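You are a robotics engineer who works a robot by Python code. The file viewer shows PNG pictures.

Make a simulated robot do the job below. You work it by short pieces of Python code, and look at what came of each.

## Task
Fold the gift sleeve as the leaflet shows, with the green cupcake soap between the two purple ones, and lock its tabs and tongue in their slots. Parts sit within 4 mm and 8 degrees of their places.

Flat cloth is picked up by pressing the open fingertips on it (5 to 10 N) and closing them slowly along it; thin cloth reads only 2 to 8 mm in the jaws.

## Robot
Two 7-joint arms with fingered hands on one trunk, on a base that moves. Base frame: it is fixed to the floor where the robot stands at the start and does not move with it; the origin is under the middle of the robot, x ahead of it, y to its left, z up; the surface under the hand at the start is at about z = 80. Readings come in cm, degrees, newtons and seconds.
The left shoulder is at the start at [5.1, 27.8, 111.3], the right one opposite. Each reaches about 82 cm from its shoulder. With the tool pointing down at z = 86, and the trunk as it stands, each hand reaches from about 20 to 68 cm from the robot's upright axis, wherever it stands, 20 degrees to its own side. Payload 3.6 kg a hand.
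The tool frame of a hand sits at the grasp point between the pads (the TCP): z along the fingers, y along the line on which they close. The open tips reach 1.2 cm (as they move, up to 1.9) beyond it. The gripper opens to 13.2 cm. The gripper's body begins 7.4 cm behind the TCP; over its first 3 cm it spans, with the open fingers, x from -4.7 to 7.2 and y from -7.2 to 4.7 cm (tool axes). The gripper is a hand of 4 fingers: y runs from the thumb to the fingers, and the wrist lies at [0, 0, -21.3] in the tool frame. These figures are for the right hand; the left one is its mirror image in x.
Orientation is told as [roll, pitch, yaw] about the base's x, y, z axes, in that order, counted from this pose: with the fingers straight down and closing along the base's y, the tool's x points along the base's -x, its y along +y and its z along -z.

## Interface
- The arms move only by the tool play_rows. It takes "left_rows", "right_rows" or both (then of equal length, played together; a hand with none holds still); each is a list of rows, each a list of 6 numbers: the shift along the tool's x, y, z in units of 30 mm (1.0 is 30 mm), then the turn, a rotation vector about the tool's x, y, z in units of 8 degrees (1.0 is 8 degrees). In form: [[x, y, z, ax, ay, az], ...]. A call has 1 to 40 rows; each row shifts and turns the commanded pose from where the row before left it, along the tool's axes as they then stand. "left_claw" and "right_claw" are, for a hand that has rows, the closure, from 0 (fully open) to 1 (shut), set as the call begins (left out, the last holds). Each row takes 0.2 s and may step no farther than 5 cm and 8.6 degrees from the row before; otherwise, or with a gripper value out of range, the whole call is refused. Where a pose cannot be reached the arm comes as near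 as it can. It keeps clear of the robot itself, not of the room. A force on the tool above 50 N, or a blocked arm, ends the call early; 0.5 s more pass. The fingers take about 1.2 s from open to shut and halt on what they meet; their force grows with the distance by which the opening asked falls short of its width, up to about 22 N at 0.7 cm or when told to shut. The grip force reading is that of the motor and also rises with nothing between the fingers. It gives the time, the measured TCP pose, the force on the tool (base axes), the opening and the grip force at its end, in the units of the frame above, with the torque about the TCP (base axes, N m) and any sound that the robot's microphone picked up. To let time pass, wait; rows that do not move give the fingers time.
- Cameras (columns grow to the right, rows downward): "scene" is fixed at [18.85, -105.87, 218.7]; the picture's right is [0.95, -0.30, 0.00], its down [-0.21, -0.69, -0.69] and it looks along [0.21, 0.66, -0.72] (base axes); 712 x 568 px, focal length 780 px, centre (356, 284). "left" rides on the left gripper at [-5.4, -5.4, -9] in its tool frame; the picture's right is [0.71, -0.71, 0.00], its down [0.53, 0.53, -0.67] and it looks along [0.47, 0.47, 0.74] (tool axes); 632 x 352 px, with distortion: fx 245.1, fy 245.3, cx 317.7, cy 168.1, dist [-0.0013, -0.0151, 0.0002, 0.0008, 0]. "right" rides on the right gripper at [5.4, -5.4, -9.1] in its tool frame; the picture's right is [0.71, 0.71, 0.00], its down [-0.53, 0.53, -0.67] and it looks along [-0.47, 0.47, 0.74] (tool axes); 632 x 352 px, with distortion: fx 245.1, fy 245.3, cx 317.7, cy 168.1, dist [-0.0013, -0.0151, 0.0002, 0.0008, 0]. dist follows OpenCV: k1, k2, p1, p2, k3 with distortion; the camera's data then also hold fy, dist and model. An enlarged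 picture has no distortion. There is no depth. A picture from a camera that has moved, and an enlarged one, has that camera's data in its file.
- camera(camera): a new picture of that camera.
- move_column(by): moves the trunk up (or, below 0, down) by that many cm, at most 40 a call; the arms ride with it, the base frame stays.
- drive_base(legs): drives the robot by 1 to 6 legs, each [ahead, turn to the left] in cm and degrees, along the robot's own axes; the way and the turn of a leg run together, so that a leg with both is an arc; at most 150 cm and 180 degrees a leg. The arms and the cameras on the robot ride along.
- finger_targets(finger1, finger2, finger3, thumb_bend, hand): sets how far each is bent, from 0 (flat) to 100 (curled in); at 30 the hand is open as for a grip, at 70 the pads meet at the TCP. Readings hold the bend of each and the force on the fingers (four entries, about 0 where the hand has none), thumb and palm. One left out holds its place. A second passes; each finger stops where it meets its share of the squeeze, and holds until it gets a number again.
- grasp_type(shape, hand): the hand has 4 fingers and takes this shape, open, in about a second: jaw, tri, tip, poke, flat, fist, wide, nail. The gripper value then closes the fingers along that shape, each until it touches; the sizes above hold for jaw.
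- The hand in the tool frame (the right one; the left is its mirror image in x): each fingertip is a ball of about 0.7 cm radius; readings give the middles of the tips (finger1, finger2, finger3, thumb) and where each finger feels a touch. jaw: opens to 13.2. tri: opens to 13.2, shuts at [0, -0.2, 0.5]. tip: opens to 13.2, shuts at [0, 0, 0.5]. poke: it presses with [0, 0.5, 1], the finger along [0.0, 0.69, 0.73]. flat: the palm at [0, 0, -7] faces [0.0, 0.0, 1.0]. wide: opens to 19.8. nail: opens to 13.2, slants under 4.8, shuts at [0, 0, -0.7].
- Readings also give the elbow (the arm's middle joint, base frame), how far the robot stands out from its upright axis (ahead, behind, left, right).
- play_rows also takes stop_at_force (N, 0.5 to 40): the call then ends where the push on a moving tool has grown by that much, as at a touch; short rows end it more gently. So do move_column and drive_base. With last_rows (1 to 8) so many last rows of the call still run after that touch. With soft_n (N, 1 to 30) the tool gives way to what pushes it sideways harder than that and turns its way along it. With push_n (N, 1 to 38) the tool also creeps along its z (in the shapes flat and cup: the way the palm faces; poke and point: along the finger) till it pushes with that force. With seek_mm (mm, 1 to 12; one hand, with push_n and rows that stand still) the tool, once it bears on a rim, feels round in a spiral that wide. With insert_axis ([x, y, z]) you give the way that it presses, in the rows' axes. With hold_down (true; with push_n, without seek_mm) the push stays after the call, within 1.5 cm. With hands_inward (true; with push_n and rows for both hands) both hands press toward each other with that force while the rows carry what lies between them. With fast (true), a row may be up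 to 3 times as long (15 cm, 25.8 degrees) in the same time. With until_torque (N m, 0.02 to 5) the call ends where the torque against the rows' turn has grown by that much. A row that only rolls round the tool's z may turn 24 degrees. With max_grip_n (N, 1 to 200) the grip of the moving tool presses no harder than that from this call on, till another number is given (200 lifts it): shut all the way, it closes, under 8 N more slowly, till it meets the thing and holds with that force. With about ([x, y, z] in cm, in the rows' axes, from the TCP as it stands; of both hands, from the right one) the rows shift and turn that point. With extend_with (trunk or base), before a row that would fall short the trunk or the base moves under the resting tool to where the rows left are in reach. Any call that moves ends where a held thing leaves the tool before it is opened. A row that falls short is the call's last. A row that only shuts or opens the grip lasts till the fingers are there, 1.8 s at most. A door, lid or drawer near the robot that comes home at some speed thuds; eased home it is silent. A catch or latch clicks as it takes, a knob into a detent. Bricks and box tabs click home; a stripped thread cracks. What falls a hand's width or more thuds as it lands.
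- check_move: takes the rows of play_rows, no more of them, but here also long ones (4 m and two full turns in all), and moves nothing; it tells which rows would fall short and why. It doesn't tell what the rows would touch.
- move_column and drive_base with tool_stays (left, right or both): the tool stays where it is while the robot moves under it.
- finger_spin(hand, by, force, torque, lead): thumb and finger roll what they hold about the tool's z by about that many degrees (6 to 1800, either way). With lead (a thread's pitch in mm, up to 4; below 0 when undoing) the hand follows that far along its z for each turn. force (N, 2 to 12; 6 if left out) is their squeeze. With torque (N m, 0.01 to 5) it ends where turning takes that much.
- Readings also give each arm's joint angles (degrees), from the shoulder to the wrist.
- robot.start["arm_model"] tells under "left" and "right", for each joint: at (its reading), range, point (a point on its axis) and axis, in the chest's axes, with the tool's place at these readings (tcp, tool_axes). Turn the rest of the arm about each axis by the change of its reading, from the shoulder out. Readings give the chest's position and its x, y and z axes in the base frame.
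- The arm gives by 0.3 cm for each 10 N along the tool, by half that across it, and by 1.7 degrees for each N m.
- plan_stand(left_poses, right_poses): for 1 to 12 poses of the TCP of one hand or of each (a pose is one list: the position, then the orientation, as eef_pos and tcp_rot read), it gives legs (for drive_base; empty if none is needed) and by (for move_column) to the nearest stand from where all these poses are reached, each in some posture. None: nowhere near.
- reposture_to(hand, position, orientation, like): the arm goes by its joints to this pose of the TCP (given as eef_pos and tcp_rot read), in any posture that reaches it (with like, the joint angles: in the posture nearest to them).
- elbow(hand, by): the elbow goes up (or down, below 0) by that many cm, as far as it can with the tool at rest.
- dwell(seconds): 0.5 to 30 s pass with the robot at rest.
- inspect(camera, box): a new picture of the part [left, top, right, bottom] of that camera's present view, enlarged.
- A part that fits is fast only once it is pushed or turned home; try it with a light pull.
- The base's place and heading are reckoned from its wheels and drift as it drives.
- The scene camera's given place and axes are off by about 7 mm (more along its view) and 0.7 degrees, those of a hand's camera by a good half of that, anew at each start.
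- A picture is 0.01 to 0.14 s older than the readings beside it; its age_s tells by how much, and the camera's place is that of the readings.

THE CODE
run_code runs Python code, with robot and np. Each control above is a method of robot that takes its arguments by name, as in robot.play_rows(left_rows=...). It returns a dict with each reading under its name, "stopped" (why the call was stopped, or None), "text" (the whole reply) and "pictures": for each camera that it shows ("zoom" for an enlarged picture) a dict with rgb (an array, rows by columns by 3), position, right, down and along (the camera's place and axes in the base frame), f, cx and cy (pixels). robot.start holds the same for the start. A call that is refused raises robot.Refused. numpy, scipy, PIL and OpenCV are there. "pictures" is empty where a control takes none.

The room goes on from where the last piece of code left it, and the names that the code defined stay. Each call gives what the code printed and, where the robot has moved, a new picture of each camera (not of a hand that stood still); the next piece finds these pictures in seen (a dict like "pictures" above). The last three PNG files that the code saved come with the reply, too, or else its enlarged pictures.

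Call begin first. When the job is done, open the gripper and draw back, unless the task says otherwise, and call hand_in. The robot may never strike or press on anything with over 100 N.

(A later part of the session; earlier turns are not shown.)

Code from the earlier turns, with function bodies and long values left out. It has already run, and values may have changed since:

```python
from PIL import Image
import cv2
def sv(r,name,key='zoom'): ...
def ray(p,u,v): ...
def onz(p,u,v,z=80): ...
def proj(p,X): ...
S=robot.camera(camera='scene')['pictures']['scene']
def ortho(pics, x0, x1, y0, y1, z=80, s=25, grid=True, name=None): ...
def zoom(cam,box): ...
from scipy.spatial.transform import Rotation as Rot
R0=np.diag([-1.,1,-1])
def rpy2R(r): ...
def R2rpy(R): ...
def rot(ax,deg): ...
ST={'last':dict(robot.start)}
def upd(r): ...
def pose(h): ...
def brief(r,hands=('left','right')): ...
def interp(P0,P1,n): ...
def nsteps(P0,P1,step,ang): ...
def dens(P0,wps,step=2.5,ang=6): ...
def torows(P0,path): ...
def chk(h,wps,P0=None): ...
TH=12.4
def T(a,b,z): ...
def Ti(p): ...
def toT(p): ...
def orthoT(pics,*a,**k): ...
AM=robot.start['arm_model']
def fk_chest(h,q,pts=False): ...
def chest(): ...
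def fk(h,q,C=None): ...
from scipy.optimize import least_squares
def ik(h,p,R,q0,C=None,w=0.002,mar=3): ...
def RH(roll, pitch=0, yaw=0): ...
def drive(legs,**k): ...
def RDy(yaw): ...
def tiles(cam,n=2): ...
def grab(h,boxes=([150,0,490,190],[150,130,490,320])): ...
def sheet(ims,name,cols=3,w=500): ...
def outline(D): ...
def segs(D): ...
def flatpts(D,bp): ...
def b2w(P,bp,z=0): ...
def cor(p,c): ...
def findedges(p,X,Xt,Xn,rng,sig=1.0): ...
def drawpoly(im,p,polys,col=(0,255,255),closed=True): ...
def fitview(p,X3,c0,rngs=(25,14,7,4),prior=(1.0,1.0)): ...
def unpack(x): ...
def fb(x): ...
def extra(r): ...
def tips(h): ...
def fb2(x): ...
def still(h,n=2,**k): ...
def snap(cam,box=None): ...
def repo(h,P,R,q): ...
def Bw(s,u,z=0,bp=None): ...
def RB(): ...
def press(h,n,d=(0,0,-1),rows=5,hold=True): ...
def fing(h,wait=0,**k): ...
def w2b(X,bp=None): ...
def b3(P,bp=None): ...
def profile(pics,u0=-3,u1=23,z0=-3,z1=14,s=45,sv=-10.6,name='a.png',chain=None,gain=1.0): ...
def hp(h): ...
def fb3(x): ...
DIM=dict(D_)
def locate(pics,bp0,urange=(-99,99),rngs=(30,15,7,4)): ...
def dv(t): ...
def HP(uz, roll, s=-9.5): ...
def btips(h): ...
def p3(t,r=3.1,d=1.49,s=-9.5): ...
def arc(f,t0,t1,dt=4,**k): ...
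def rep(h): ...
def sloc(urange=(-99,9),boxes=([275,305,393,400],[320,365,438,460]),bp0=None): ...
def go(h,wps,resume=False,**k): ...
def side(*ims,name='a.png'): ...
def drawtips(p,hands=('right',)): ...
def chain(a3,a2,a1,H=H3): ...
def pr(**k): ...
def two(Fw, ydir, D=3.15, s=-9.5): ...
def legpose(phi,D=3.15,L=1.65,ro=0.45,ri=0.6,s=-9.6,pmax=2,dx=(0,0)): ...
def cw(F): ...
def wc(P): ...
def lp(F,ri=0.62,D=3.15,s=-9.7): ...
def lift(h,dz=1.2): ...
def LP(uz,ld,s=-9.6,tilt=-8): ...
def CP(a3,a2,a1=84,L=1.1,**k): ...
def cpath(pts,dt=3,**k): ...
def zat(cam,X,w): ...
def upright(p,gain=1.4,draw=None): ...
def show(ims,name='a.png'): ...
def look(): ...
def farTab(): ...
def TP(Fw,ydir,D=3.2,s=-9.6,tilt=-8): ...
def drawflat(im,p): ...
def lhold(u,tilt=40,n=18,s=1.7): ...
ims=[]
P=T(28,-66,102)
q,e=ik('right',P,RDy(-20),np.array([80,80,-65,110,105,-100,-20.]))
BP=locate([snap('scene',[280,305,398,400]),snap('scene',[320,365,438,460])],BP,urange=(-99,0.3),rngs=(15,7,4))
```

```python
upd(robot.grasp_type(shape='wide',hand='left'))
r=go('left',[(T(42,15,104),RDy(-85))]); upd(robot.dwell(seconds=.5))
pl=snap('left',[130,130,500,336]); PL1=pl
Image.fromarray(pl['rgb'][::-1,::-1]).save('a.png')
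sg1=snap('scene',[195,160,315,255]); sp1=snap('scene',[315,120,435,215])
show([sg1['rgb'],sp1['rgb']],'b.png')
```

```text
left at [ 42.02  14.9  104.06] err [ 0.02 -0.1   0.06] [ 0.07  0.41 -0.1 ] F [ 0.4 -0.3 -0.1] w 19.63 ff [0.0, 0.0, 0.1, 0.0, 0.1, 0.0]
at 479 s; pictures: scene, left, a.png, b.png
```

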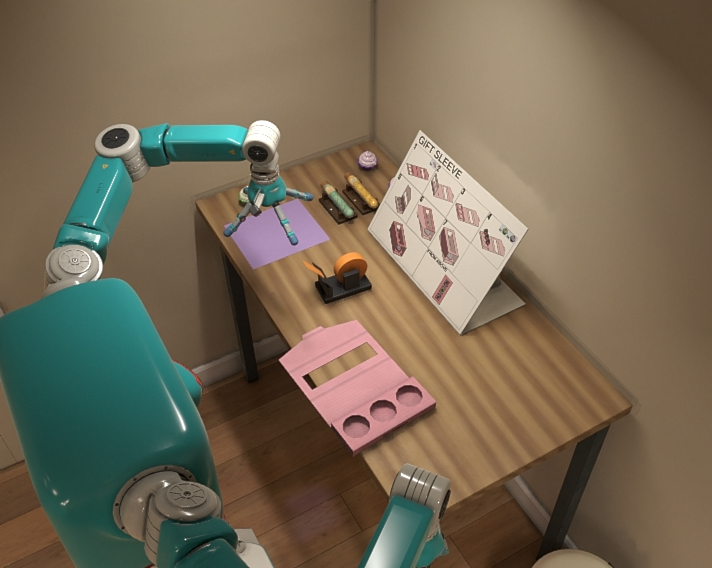

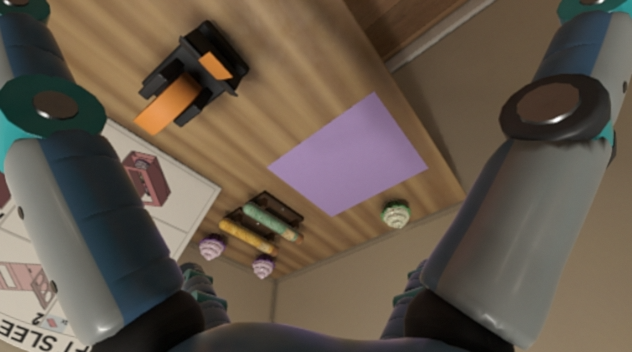

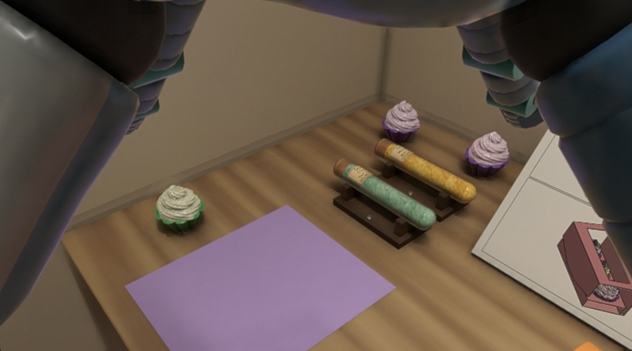

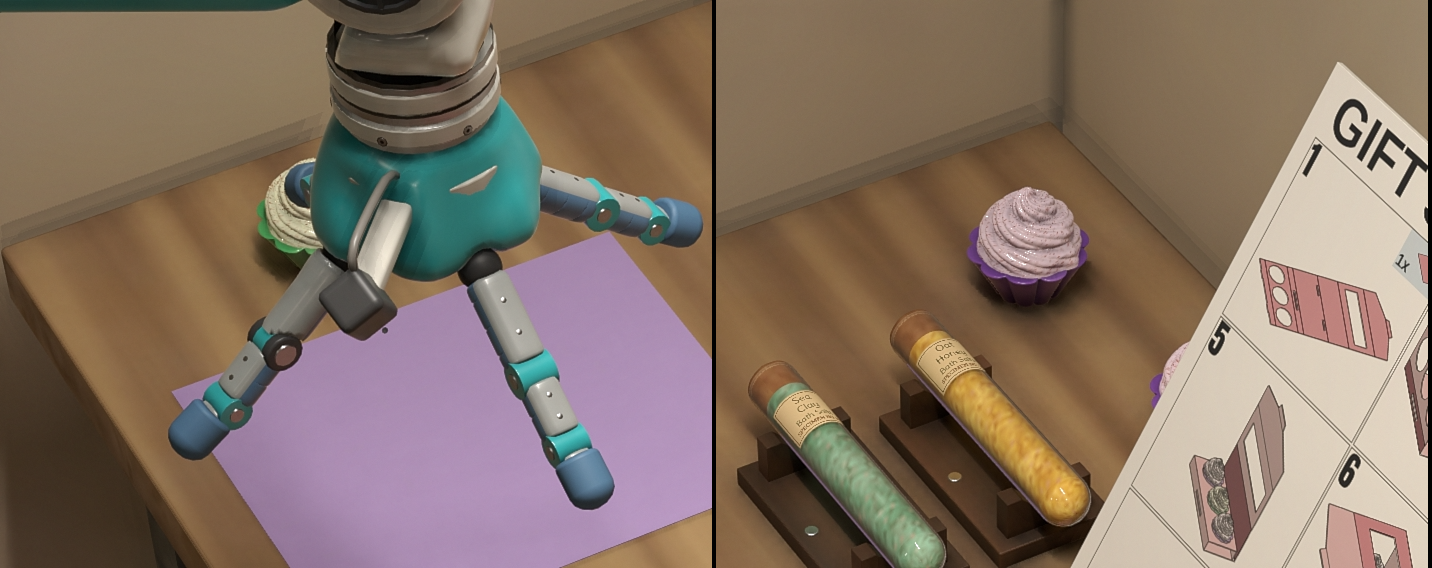

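```python
def tri(obs):
    A=np.zeros((3,3));b=np.zeros(3)
    for p,uv in obs:
        o,d=ray(p,*uv); M=np.eye(3)-np.outer(d,d); A+=M;b+=M@o
    X=np.linalg.solve(A,b); return X
fl=lambda u,v:(632-u,352-v)
print('purple1 top',Ti(tri([(pl,fl(402,101)),(sp1,(1033-716,190))])))
for n,uv in(('green',(180,213)),('p1',(401,127)),('p2',(487,160))): print(n,Ti(onz(pl,*fl(*uv),83)))
# rim width and height of purple 1
a,b=onz(sp1,968-716,252,83),onz(sp1,1089-716,252,83); print(Ti((a+b)/2),np.linalg.norm(a-b))
print('leaflet foot',Ti(onz(pl,*fl(472,253),80)),'top corner',Ti(tri([(sp1,(1338-716,63)),(pl,fl(472,253))])))
Sc=cor(S,'scene')
# leaflet top corners lie over the same b as the feet
for ft,tp in(((369,232),(420,130)),((460,334),(528,229))):
    F=Ti(onz(Sc,*ft,80)); o,d=ray(Sc,*tp); o=Ti(o);d=Ti(d); print(F,o+d*(F[1]-o[1])/d[1])
for n,uv in(('tube y top',(348,176)),('tube y end',(373,205)),('tube g top',(324,186)),('tube g end',(350,214))): print(n,Ti(onz(Sc,*uv,83.5)))
for uv in((192,388),(238,367)): print('wall',Ti(onz(Sc,*uv,0)))
print('corner',Ti(onz(Sc,372,140,80)),Ti(onz(Sc,197,201,80)),'far wall',Ti(onz(Sc,515,488,0)))
```

```text
purple1 top [86.55 48.03 85.41]
green [49.81 49.01 83.  ]
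p1 [84.46 46.   83.  ]
p2 [86.12 32.42 83.  ]
[85.47 46.45 83.  ] 5.7989550060548245
leaflet foot [72.93 24.36 80.  ] top corner [84.44 29.01 88.49]
[72.58 23.75 80.  ] [ 87.06  23.75 107.1 ]
[ 73.06 -17.22  80.  ] [ 88.14 -17.22 105.94]
tube y top [77.26 43.25 83.5 ]
tube y end [76.95 29.09 83.5 ]
tube g top [69.45 42.78 83.5 ]
tube g end [69.87 29.04 83.5 ]
wall [23.68 61.37 -0.  ]
wall [41.18 61.74  0.  ]
corner [94.03 58.49 80.  ] [38.04 58.77 80.  ] far wall [ 96.47 -25.18   0.  ]
at 479 s; pictures: none, as the robot has not moved
```

```python
def RF(x,y,z):
    X,Y,H=ST['last']['robot x, y, heading']; return np.array([X,Y,0])+rot([0,0,1],H)@np.array([x,y,z],float)
def RFr(yaw=0): return rot([0,0,1],ST['last']['robot x, y, heading'][2]+yaw)@R0
def stand():
    X,Y,H=ST['last']['robot x, y, heading']; p=Ti([X,Y,0]); return p[0],p[1],H-TH
upd(robot.grasp_type(shape='fist',hand='left'))
r=go('left',[(RF(30,36,102),RFr(0))]); r=go('right',[(RF(34,-26,106),RFr(-30))])
r=upd(robot.move_column(by=-4)); print(Ti(chest()[0]))
a0,b0,h0=stand(); hd=np.degrees(np.arctan2(17-b0,15-a0)); print(stand(),hd)
drive([[0,hd-h0]])
P=RF(-2,33,42); q,e=ik('left',P,RFr(0),np.array([-20,5,0,45,0,-20,0.])); print(q,e,[(x-RF(0,0,0))@rot([0,0,1],ST['last']['robot x, y, heading'][2]) for x in fk('left',q)[2][[3,5]]])
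```

```text
left at [ 24.46  12.88 101.98] err [-0.03 -0.04 -0.02] [-0.  -0.6 -0.2] F [-0.4  0.1  0. ] w 0.02 ff [0.1, 0.0, 0.0, 0.1, 0.0, 0.0]
right at [ 28.31 -49.24 105.97] err [-0.08 -0.15 -0.03] [-0.17  0.1  -0.2 ] F [-0.6 -0.2  0. ] w 0.01 ff [0.0, 0.0, 0.0, 0.0, 0.0, 0.0]
[ -4.9  -22.86 112.38]
(np.float64(-5.575416039754811), np.float64(-23.02999861015291), -0.09999999999999964) 62.796839730992104
None [2.96, -24.57, 74.7] [39.3, 26.0, 65.1, 59.0]
[-35.47 -16.7   28.76  79.11  10.81 -42.59  39.38] 0.000908973726183886 [array([-12.62,  19.21,  86.43]), array([-2.  , 32.99, 63.29])]
at 491 s; pictures: scene, right, left
```

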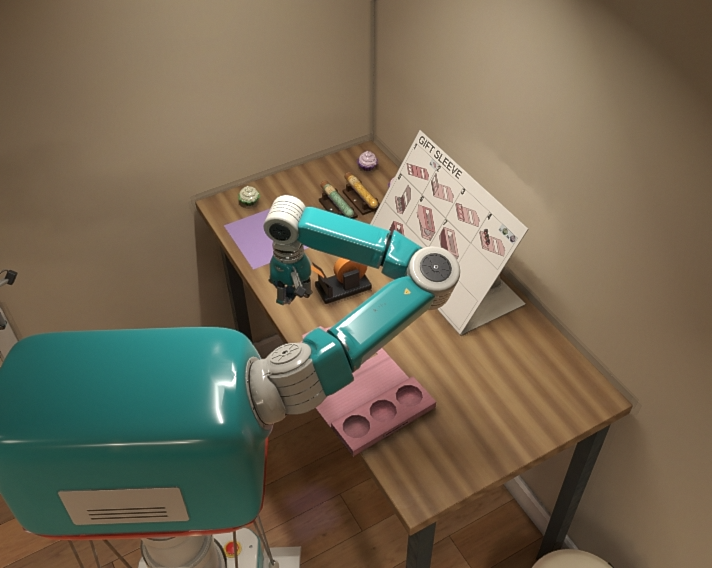

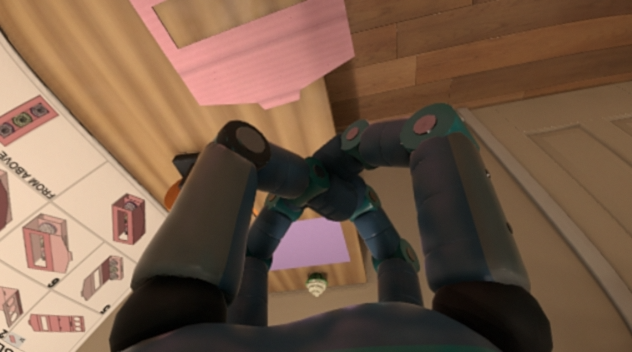

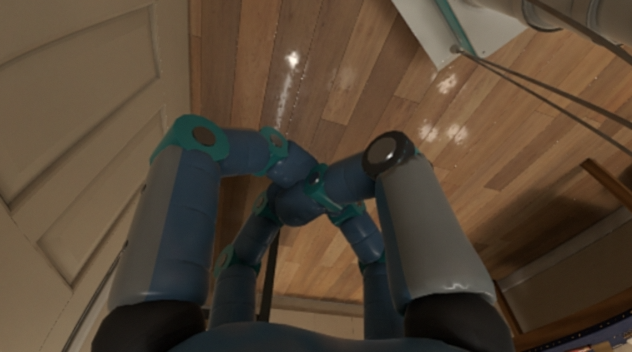

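```python
def ike(h,p,R,q0,el,w=0.05):
    rg=np.array(AM[h]['range']); q0=np.clip(q0,rg[:,0]+3.1,rg[:,1]-3.1)
    def f(q):
        pp,RR,P=fk(h,q); return np.r_[pp-p,Rot.from_matrix(R.T@RR).as_rotvec()*30,w*(P[3]-el)]
    s=least_squares(f,q0,bounds=(rg[:,0]+3,rg[:,1]-3)); return s.x,np.linalg.norm(s.fun[:6])
def inRF(x): return (x-RF(0,0,0))@rot([0,0,1],ST['last']['robot x, y, heading'][2])
P=RF(0,33,39); R=RFr(45)
q,e=ike('left',P,R,np.array([-20,-5,0,55,-10,-20,0.]),RF(-10,31,85)); print(q,e,inRF(fk('left',q)[2][3]))
r=repo('left',P,R,q); print(r['stands out'],inRF(np.array(r['left_elbow'])))
```

```text
[-33.17   8.48  -7.99  68.75   9.82 -34.02 128.99] 0.010894965374896539 [-13.61  31.06  85.76]
[-31.59  -9.22  38.88] 0.2 [-33.5, 7.0, -5.6, 69.1, 9.9, -34.7, 126.1] [-35.41 -22.59  85.78]
[39.3, 25.2, 38.0, 59.0] [-13.55  30.24  85.78]
at 496 s; pictures: scene, left
```

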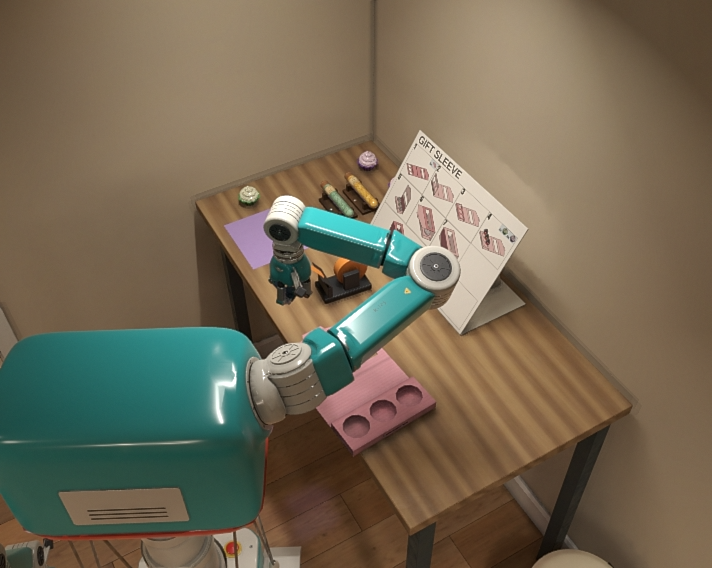

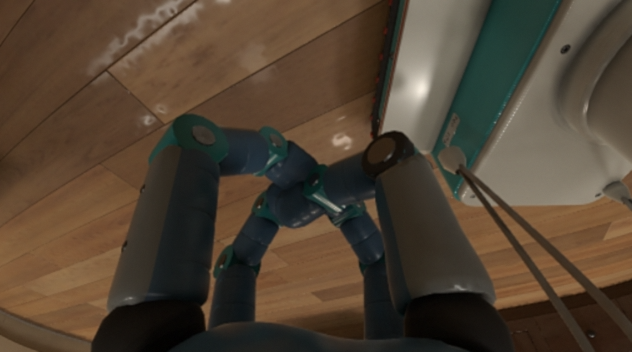

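```python
a0,b0,h0=stand(); hd=np.degrees(np.arctan2(17-b0,15-a0)); print(stand(),hd)
drive([[0,hd-h0],[25,0]]); print(stand())
a0,b0,h0=stand(); hd=np.degrees(np.arctan2(17-b0,15-a0))
drive([[0,hd-h0],[np.hypot(17-b0,15-a0),0]]); print(stand(),Ti(pose('right')[0]),Ti(ST['last']['right_elbow']))
```

```text
(np.float64(-2.3384107839805672), np.float64(-24.652957936226706), 62.300000000000004) 67.40004943248745
None [7.09, -0.28, 79.8] [39.3, 25.5, 37.9, 59.0]
(np.float64(6.8644805617824725), np.float64(-1.795941707548045), 67.39999999999999)
None [11.49, 19.83, 79.0] [39.2, 26.0, 37.9, 59.0]
(np.float64(15.480166015782451), np.float64(16.90010237021699), 66.6) [ 52.84  37.92 101.76] [ 73.05  18.4  117.07]
at 501 s; pictures: scene, right, left
```

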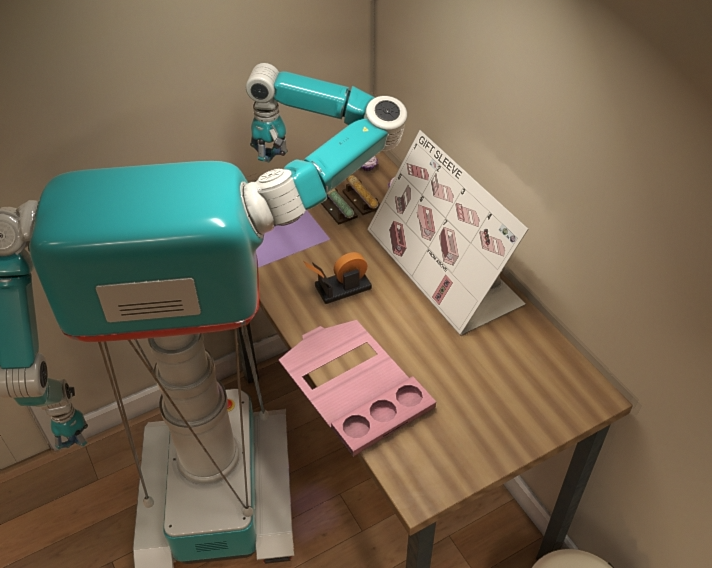

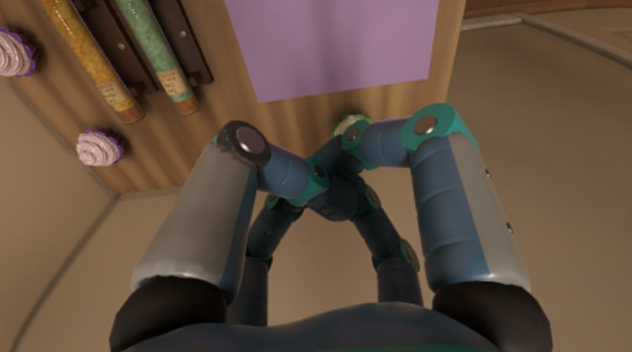

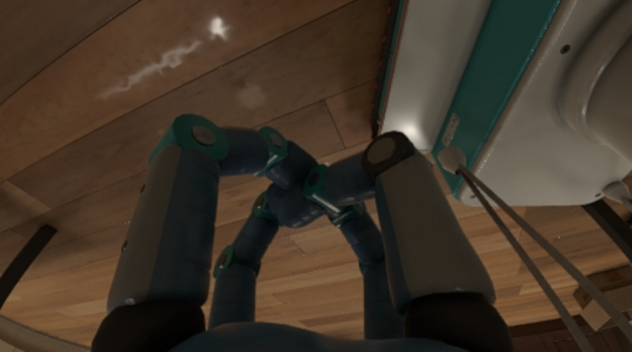

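```python
upd(robot.grasp_type(shape='jaw',hand='right'))
GV=[]
for (a,b,z,yaw) in ((50,48,95,45),(50,48.5,90,-10)):
    r=go('right',[(T(a,b,z),RDy(yaw))],claw=0.1,stop_at_force=5); upd(robot.dwell(seconds=.5)); print(r['right_joint angles'],Ti(r['right_elbow']))
    GV.append(zat('right',T(50,49,83),170))
show([g['rgb'] for g in GV])
```

```text
right at [50.09 48.12 94.9 ] err [ 0.09  0.12 -0.1 ] [-0.21 -0.07 -0.1 ] F [-0.2 -1.4 -0.1] w 11.73 ff [0.1, 0.1, 0.0, 0.0, 0.0, 0.1]
[73.6, 54.1, -57.4, 111.9, 89.3, -98.8, 3.3] [ 69.66  26.97 112.33]
right at [49.98 48.41 90.08] err [-0.02 -0.09  0.08] [0.02 0.1  0.2 ] F [-0.   0.4 -0.5] w 11.73 ff [0.0, 0.0, 0.0, 0.0, 0.0, 0.1]
[68.0, 51.6, -58.8, 110.8, 82.6, -96.0, 57.0] [ 68.74  26.74 108.93]
at 511 s; pictures: scene, right, a.png
```

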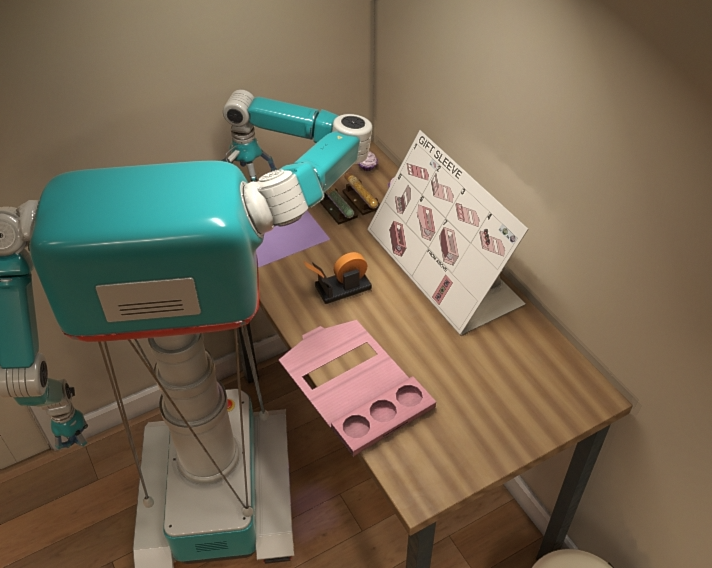

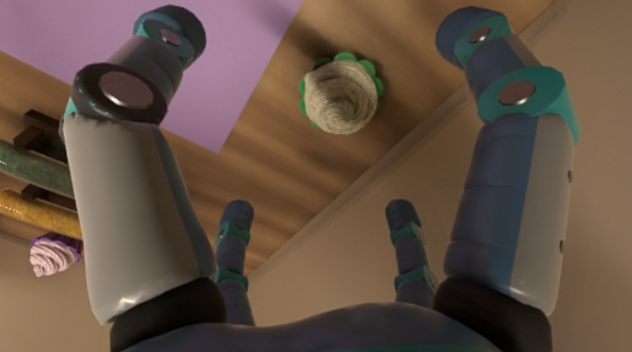

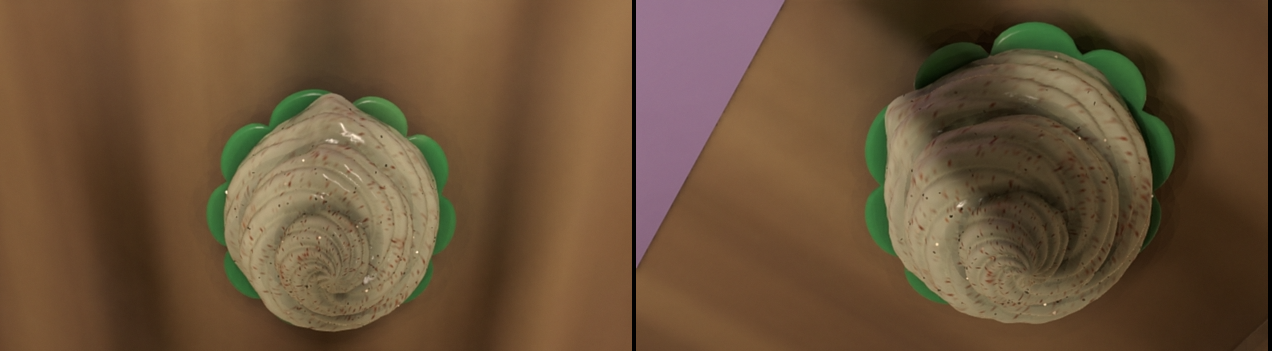

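```python
rimpts=[[(207,214),(223,150),(296,91),(387,99),(439,145),(456,218),(228,277)],[(u-636,v) for u,v in[(865,150),(1035,23),(1128,57),(1174,146),(866,220),(935,49)]]]
def frim(x):
    return np.concatenate([[np.linalg.norm(Ti(onz(p,*uv,x[2]))[:2]-x[:2])-x[3] for uv in pts] for p,pts in zip(GV,rimpts)])
sf=least_squares(frim,[50,49,83,2.9]); print(sf.x,sf.fun)
print('top',Ti(tri([(GV[0],(338,290)),(GV[1],(1030-636,283))])))
print('tail',Ti(tri([(GV[0],(330,95)),(GV[1],(890-636,99))])))
Image.fromarray(upright(zat('right',T(85.3,46.6,83),106))).save('a.png')
```

```text
[49.71 50.28 82.29  3.03] [-0.    0.01  0.05  0.02  0.02  0.01 -0.01 -0.04 -0.04  0.    0.01  0.01 -0.02]
top [49.64 50.15 86.11]
tail [49.76 47.41 82.16]
at 511 s; pictures: a.png
```

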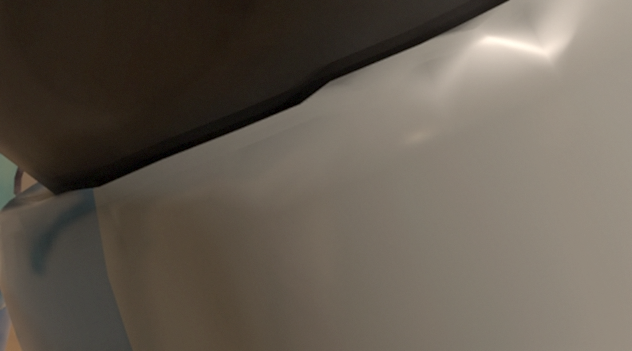

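```python
def grab_soap(a,b,yaw,z=83.1,claw=0.3,n=8):
    r=go('right',[(T(a,b,88),RDy(yaw))],claw=claw,stop_at_force=4)
    r=go('right',[(T(a,b,z),RDy(yaw))],step=0.6,stop_at_force=3)
    if r['stopped']: return r
    r=still('right',10,right_claw=1.0,max_grip_n=n); print(r['right_fingertips'],r.get('right_touch'),r['right_grip_force']); return r
r=grab_soap(49.7,50.25,0)
print(Ti(r['right_elbow']))
```

```text
right at [49.62 50.32 87.94] err [-0.08  0.07 -0.06] [-0.1 -0.   0.1] F [ 0.7  0.6 -0.4] w 9.13 ff [0.1, 0.0, 0.0, 0.0, 0.0, 0.0]
right at [49.77 50.12 83.02] err [ 0.07 -0.13 -0.08] [0.  0.  0.1] F [ 0.   0.2 -0.4] w 9.17 ff [0.1, 0.0, 0.1, 0.0, 0.1, 0.0]
right at [49.79 50.13 83.02] F [-0.3  0.6 -0.8] Tq [-0.02  0.    0.01] w 5.62 ff [7.0, 3.9, 7.0, 0.0, 4.5, 0.0]
[[2.93, -0.02, 0.53], [0.02, 2.25, 0.29], [-2.96, -0.03, 0.44], [0.0, -4.11, 0.42]] [[2.43, -0.14, 0.32], [-0.06, 1.76, 0.23], [-2.63, -0.07, 0.35], [0.06, -3.67, 0.66]] 7.8
[ 67.7   27.53 105.34]
at 519 s; pictures: scene, right
```

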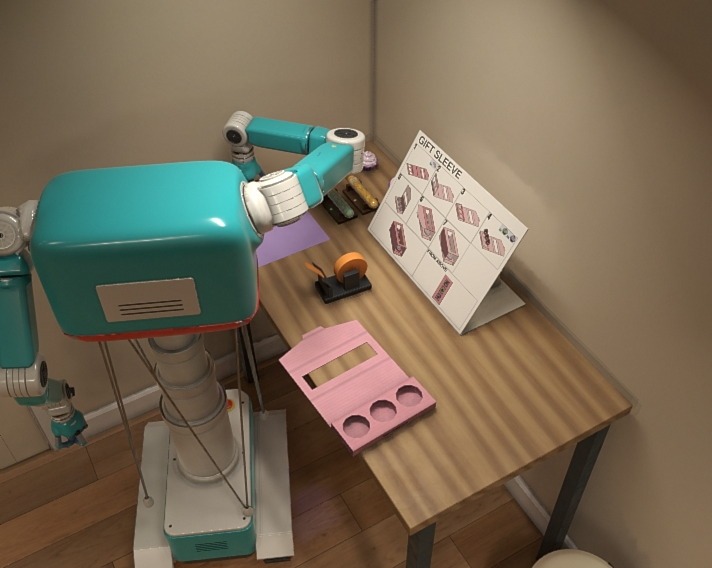

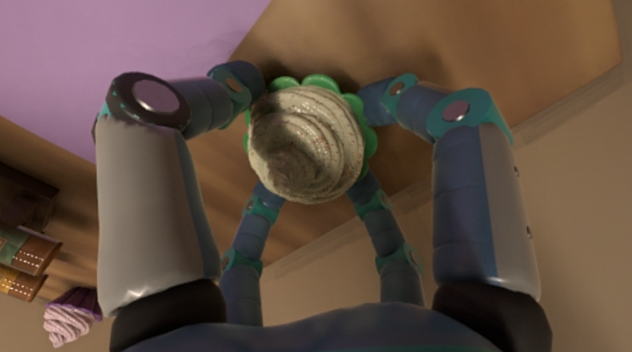

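```python
def soapcirc(im,p,c,R=np.eye(3),col=(0,255,255)):
    an=np.radians(np.arange(0,360,10))
    for z,rr in((2.35,3.03),(0,2.1)):
        drawpoly(im,p,[c+np.c_[rr*np.cos(an),rr*np.sin(an),np.full(36,z)]@R.T],col)
    uv=proj(p,c+R@np.array([0,0,6.1])); cv2.drawMarker(im,(int(uv[0]),int(uv[1])),col,cv2.MARKER_CROSS,12,1)
def hs(c):
    p=snap('right',[205,50,425,230]); im=p['rgb'].copy(); soapcirc(im,p,c); return im
p,R=pose('right'); c=p+R@np.array([0,-0.93,0]); c[2]=80; off=R.T@(c-p); print(off)
a=hs(c)
r=go('right',[(p+T(0,0,3),R)],step=0.6); rep('right'); print(r['right_fingertips'])
p,R=pose('right'); b=hs(p+R@off); show([a,b])
```

```text
[ 0.   -0.93  3.02]
right at [49.66 50.18 86.15] err [-0.12  0.05  0.13] [ 0.   0.  -0.1] F [ 0.1 -0.  -1.2] w 5.63 ff [7.4, 3.7, 7.3, 0.0, 4.6, 0.0]
right at [49.65 50.18 86.12] F [-0.3 -0.9 -0.1] Tq [0.   0.01 0.  ] w 5.63 ff [7.4, 3.7, 7.3, 0.0, 4.6, 0.0]
   tips [[9.84, -75.16, 5.63], [9.4, -68.81, 5.5]] touch [[2.5, -0.13, 0.32], [-0.11, 1.83, 0.25], [-2.59, 0.01, 0.32], [0.01, -3.65, 0.61]] other ff [0.1, 0.0, 0.0, 0.0, 0.0, 0.1]
[[2.93, -0.02, 0.53], [0.02, 2.25, 0.29], [-2.96, -0.03, 0.44], [0.0, -4.11, 0.42]]
at 522 s; pictures: scene, right, a.png
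```

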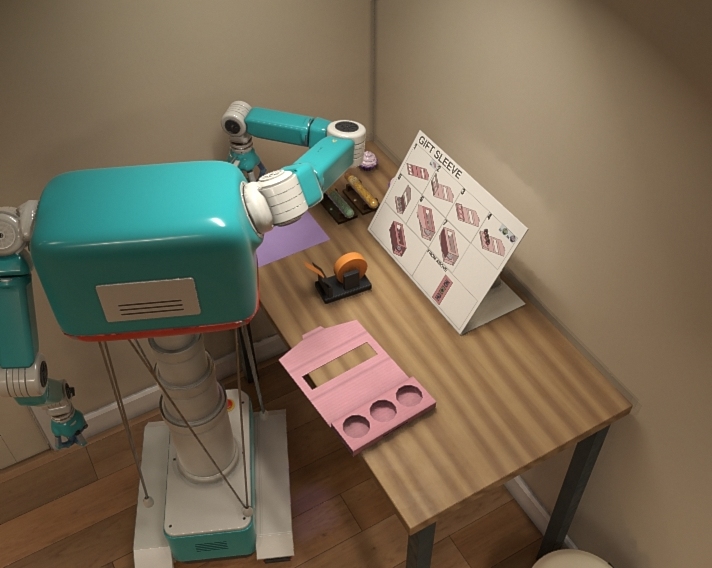

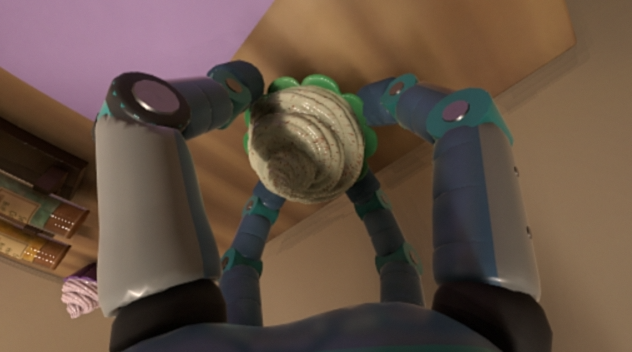

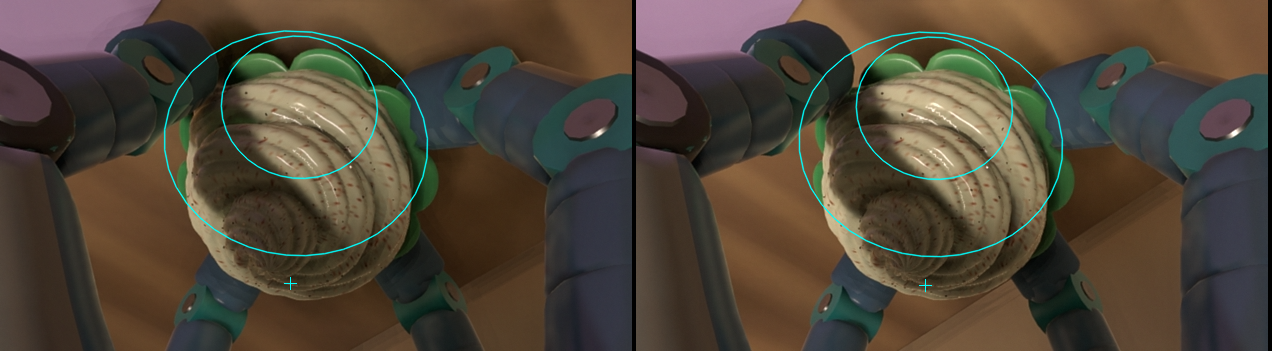

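```python
p,R=pose('right')
r=go('right',[(p+T(0,0,-3.05),R)],step=0.3,stop_at_force=3)
r=still('right',8,right_claw=0.5); print(r['right_fingertips'])
r=still('right',6,right_claw=0.36); print(r['right_fingertips'])
p,R=pose('right'); c=p.copy(); c[2]=80; show([hs(c)])
```

```text
right at [49.81 50.25 83.02] err [ 0.16  0.07 -0.05] [0. 0. 0.] F [ 0.2  0.4 -0.1] w 5.63 ff [7.8, 3.4, 7.7, 0.0, 4.7, 0.0]
right at [49.62 50.17 82.94] F [-0.8  0.2  0.1] Tq [-0.01  0.02  0.02] w 5.93 ff [0.1, 0.1, 0.0, 0.0, 0.3, 0.1]
[[3.36, 0.0, 0.47], [-0.03, 2.71, 0.33], [-3.46, 0.06, 0.5], [-0.01, -4.06, 0.54]]
right at [49.62 50.17 82.95] F [-1.  -0.6  0.2] Tq [-0.01 -0.01 -0.02] w 8.42 ff [0.1, 0.1, 0.0, 0.1, 0.0, 0.0]
[[4.83, 0.05, 0.5], [0.03, 4.74, 0.49], [-4.83, 0.01, 0.49], [-0.02, -4.86, 0.56]]
at 529 s; pictures: scene, right, a.png
```

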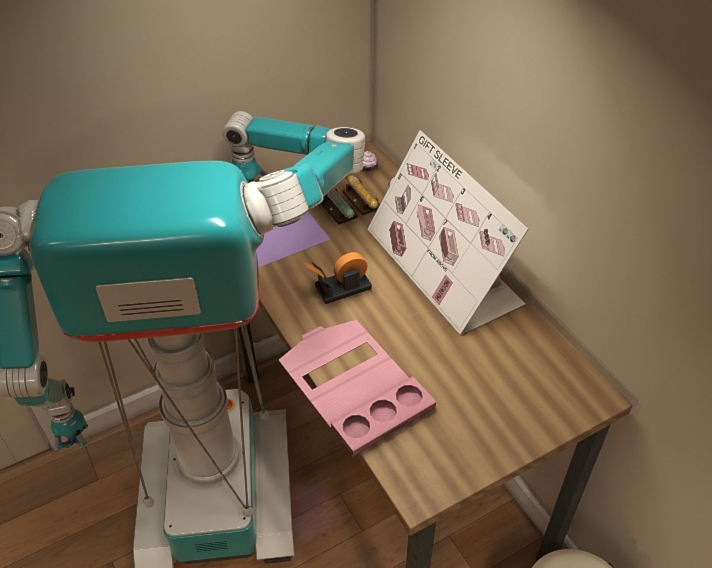

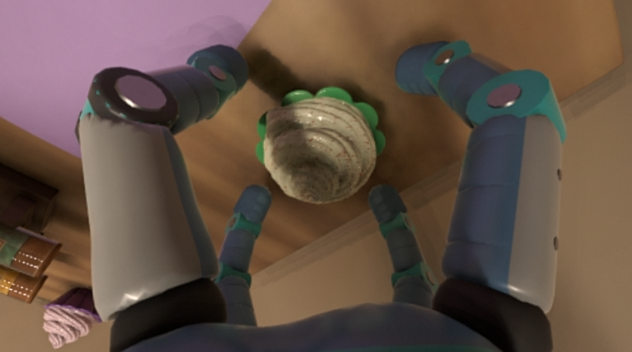

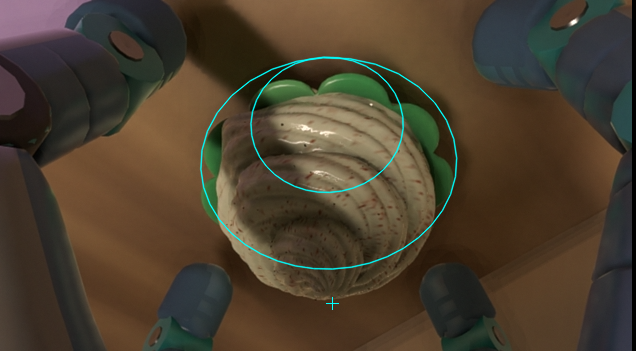

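```python
pc=snap('right',[205,50,425,230])
pts=[(203,160),(203,203),(355,73),(283,81),(432,117),(451,182)]
for z in (82.3,82.6,82.9,83.2):
    f=lambda x:[np.linalg.norm(Ti(onz(pc,*uv,z))[:2]-x[:2])-x[2] for uv in pts]
    sf=least_squares(f,[49.7,50.2,3]); o,d=ray(pc,327,283); o=Ti(o);d=Ti(d); t=(sf.x[:2]-o[:2])@d[:2]/(d[:2]@d[:2]); print(z,sf.x,np.std(sf.fun).round(3),'top',o+t*d)
for z in (82.3,82.6,82.9):
    sf=least_squares(lambda x:frim([x[0],x[1],z,x[2]]),[50,49,3]); print(z,sf.x,np.std(sf.fun).round(3))
print(Ti(pose('right')[0]))
Image.fromarray(snap('scene',[345,138,391,175])['rgb']).save('a.png')
```

```text
82.3 [49.91 50.38  3.06] 0.032 top [49.94 50.36 85.27]
82.6 [49.76 50.21  2.96] 0.031 top [49.78 50.19 85.47]
82.9 [49.6  50.05  2.86] 0.03 top [49.62 50.03 85.68]
83.2 [49.44 49.88  2.77] 0.029 top [49.46 49.86 85.88]
82.3 [49.71 50.28  3.02] 0.024
82.6 [49.67 50.19  3.  ] 0.043
82.9 [49.64 50.11  2.98] 0.074
[49.62 50.17 82.95]
at 529 s; pictures: a.png
```

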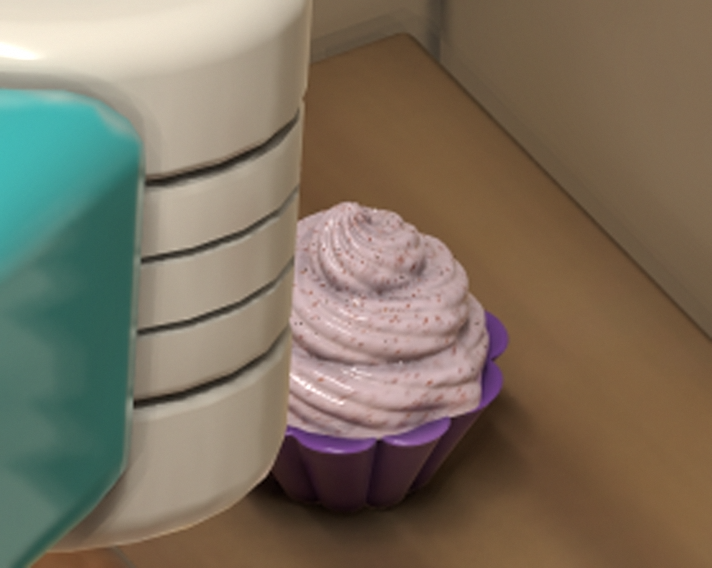

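```python
r=go('right',[(T(49.83,50.3,83.6),RDy(0)),(T(49.83,50.3,83.6),RDy(45))],step=0.4,ang=5,stop_at_force=3)
r=still('right',6,right_claw=0.52); print(r['right_fingertips'])
r=still('right',12,right_claw=1.0,max_grip_n=5); print(r['right_fingertips'],r.get('right_touch'))
def soapcirc(im,p,c,R=np.eye(3),col=(0,255,255)):
    an=np.radians(np.arange(0,360,10))
    drawpoly(im,p,[c+np.c_[3*np.cos(an),3*np.sin(an),np.full(36,2.45)]@R.T],col)
    uv=proj(p,c+R@np.array([0,0,5.4])); cv2.drawMarker(im,(int(uv[0]),int(uv[1])),col,cv2.MARKER_CROSS,12,1)
p,R=pose('right'); c=p.copy(); c[2]=80; off=R.T@(c-p); a=hs(c)
r=go('right',[(p+T(0,0,2),R)],step=0.4); r=still('right',3); print(r['right_fingertips'],r.get('right_touch'))
p,R=pose('right'); show([a,hs(p+R@off)])
```

```text
right at [49.95 50.34 83.66] err [0.12 0.04 0.06] [ 0.42  0.14 -0.4 ] F [-0.2 -0.1  0.3] w 8.42 ff [0.1, 0.1, 0.0, 0.0, 0.0, 0.0]
right at [50.01 50.38 83.62] F [-0.2  0.1  0.9] Tq [ 0.01 -0.03 -0.01] w 6.32 ff [0.0, 0.1, 0.1, 0.1, 0.0, 0.0]
[[3.84, -0.02, 0.54], [-0.06, 3.82, 0.4], [-3.78, 0.04, 0.48], [-0.04, -3.91, 0.61]]
right at [50.  50.3 83.7] F [-0.1 -0.2  2.3] Tq [-0.03  0.05  0.01] w 4.63 ff [5.8, 5.8, 4.7, 0.1, 3.1, 0.1]
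[[3.13, 0.02, 0.5], [0.02, 2.9, 0.53], [-2.74, -0.01, 0.58], [-0.05, -2.78, 0.51]] [[2.91, 0.09, 0.98], [0.1, 2.63, 1.02], [-2.52, 0.01, 1.04], [0.07, -2.33, 0.63]]
right at [49.97 50.34 85.75] err [-0.03  0.05  0.05] [ 0.07 -0.07 -0.  ] F [ 0.1  0.1 -1.5] w 4.59 ff [5.3, 5.5, 4.4, 0.0, 2.7, 0.0]
right at [49.98 50.34 85.73] F [ 0.1 -0.1 -0.8] Tq [ 0.03 -0.06 -0.05] w 4.65 ff [5.6, 5.5, 4.7, 0.1, 3.2, 0.1]
[[3.13, 0.02, 0.5], [0.02, 2.9, 0.53], [-2.74, -0.01, 0.58], [-0.05, -2.78, 0.51]] [[2.81, 0.14, 1.02], [0.06, 2.72, 0.99], [-2.52, 0.01, 0.96], [0.09, -2.35, 0.61]]
at 539 s; pictures: scene, right, a.png
```

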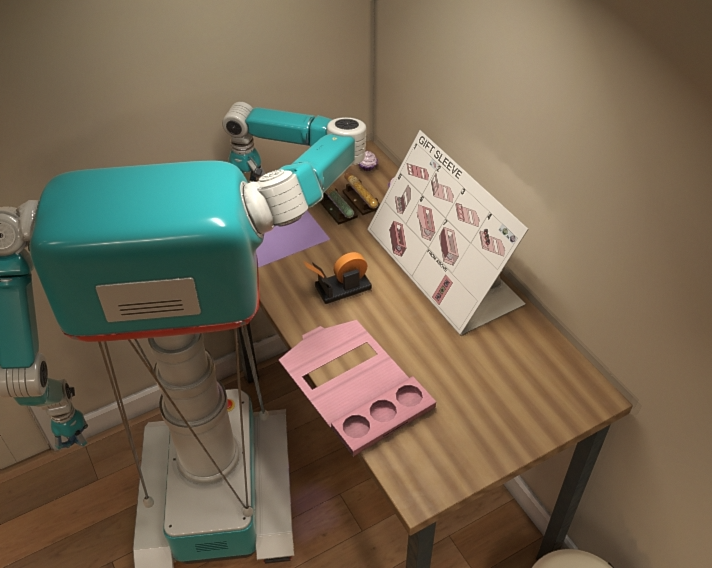

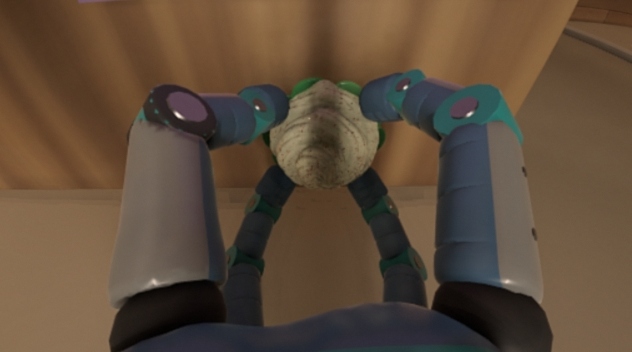

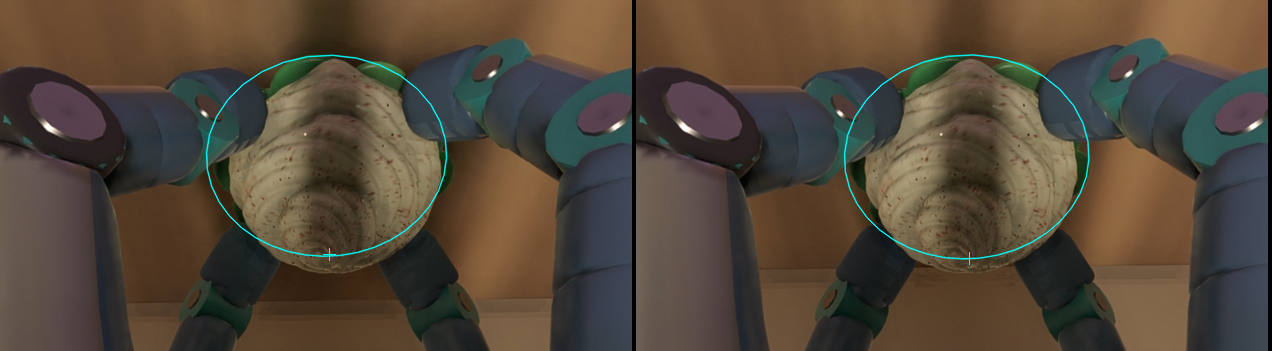

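```python
OFF=off.copy()
p,R=pose('right'); r=go('right',[(p+T(0,0,8),R),(T(52,40,101),RDy(30))],step=1.5,ang=4)
a0,b0,h0=stand(); drive([[0,6-h0]]); print(stand(),Ti(pose('right')[0]),ST['last']['right_finger forces'])
YP=BP[3]-45
wps=[(T(42,-27,95),RDy(YP))]; chk('right',wps+[(T(52.6,-27.6,84),RDy(YP)),(T(39,-28.7,84),RDy(YP))])
```

```text
right at [ 51.81  39.99 101.01] err [-0.19 -0.01  0.01] [0.  0.  0.6] F [-0.4 -0.6 -0.4] w 4.65 ff [5.7, 5.5, 5.1, 0.0, 2.6, 0.0]
None [10.83, 22.78, 18.8] [40.9, 25.7, 37.8, 57.7]
(np.float64(15.469031527224738), np.float64(19.923010907233053), 6.4) [ 53.54  -0.78 100.94] [4.6, 5.7, 4.7, 0.0, 3.0, 0.1]
every row is in reach
right fingertips at the last pose, as now bent (base frame): [[41.5, -18.2, 83.5], [45.7, -17.1, 83.5], [46.6, -20.9, 83.5], [42.9, -22.1, 83.5]]
at 546 s; pictures: scene, right, left
```

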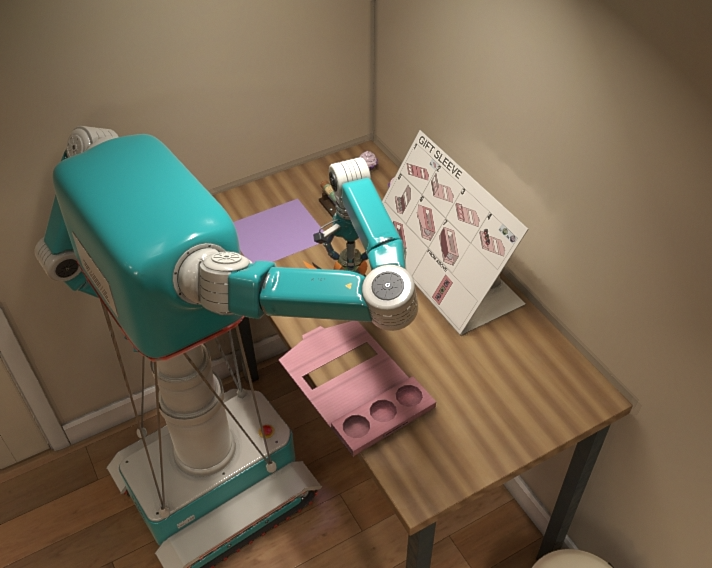

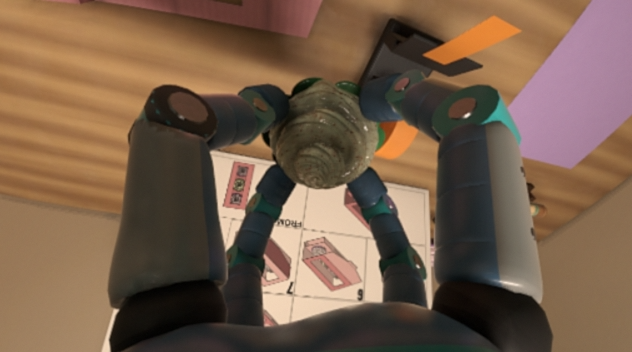

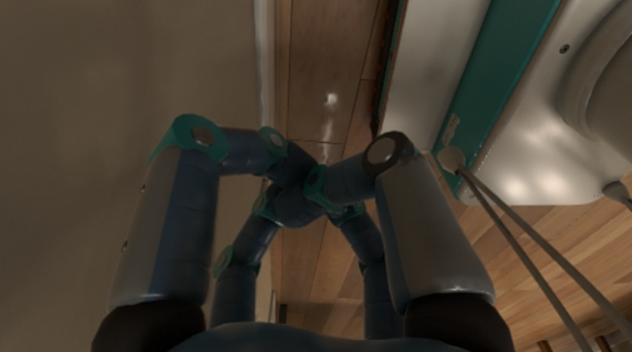

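```python
BPS=BP.copy()   # the blank in the scene camera's frame
def holes(bp,uh=4.7,z=2.13):
    an=-np.radians(15+30*np.arange(12)); R=DIM['hr']/np.cos(np.radians(15))
    return [b3(np.c_[c+R*np.cos(an),uh+R*np.sin(an),np.full(12,z)],bp) for c in(-6.8,0,6.8)]
def deckrect(bp,uh=4.7,z=2.13): return b3([[-10.6,uh-3.85,z],[10.6,uh-3.85,z],[10.6,uh+4.55,z],[-10.6,uh+4.55,z]],bp)
def ovl(p,bp,uh=4.7):
    im=p['rgb'].copy(); drawpoly(im,p,holes(bp,uh)+[deckrect(bp,uh)]); drawpoly(im,p,[b2w(outline(DIM)[4],bp)],(255,255,0)); return im
ps=snap('scene',[325,370,443,464]); a=ovl(ps,BPS)
r=go('right',[(T(45,-12,100),RDy(-30)),(T(40,-24,98),RDy(YP))],step=1.5,ang=4); upd(robot.dwell(seconds=.5))
pics=[snap('right',[158,0,474,176]),snap('right',[0,0,632,352])]
BP=locate(pics,BPS,urange=(-99,0.3),rngs=(30,15,7,4))
show([a],'a.png'); show([ovl(p,BP) for p in pics],'b.png')
```

```text
right at [ 39.94 -23.95  97.88] err [-0.06  0.05 -0.12] [ 0.13  0.15 -0.13] F [0.6 0.6 0.1] w 4.5 ff [4.3, 5.4, 3.9, 0.0, 3.2, 0.1]
locate [ 45.01 -23.61  80.2    4.32] n 179 inl 179 sd 0.39
at 551 s; pictures: scene, right, a.png, b.png
```

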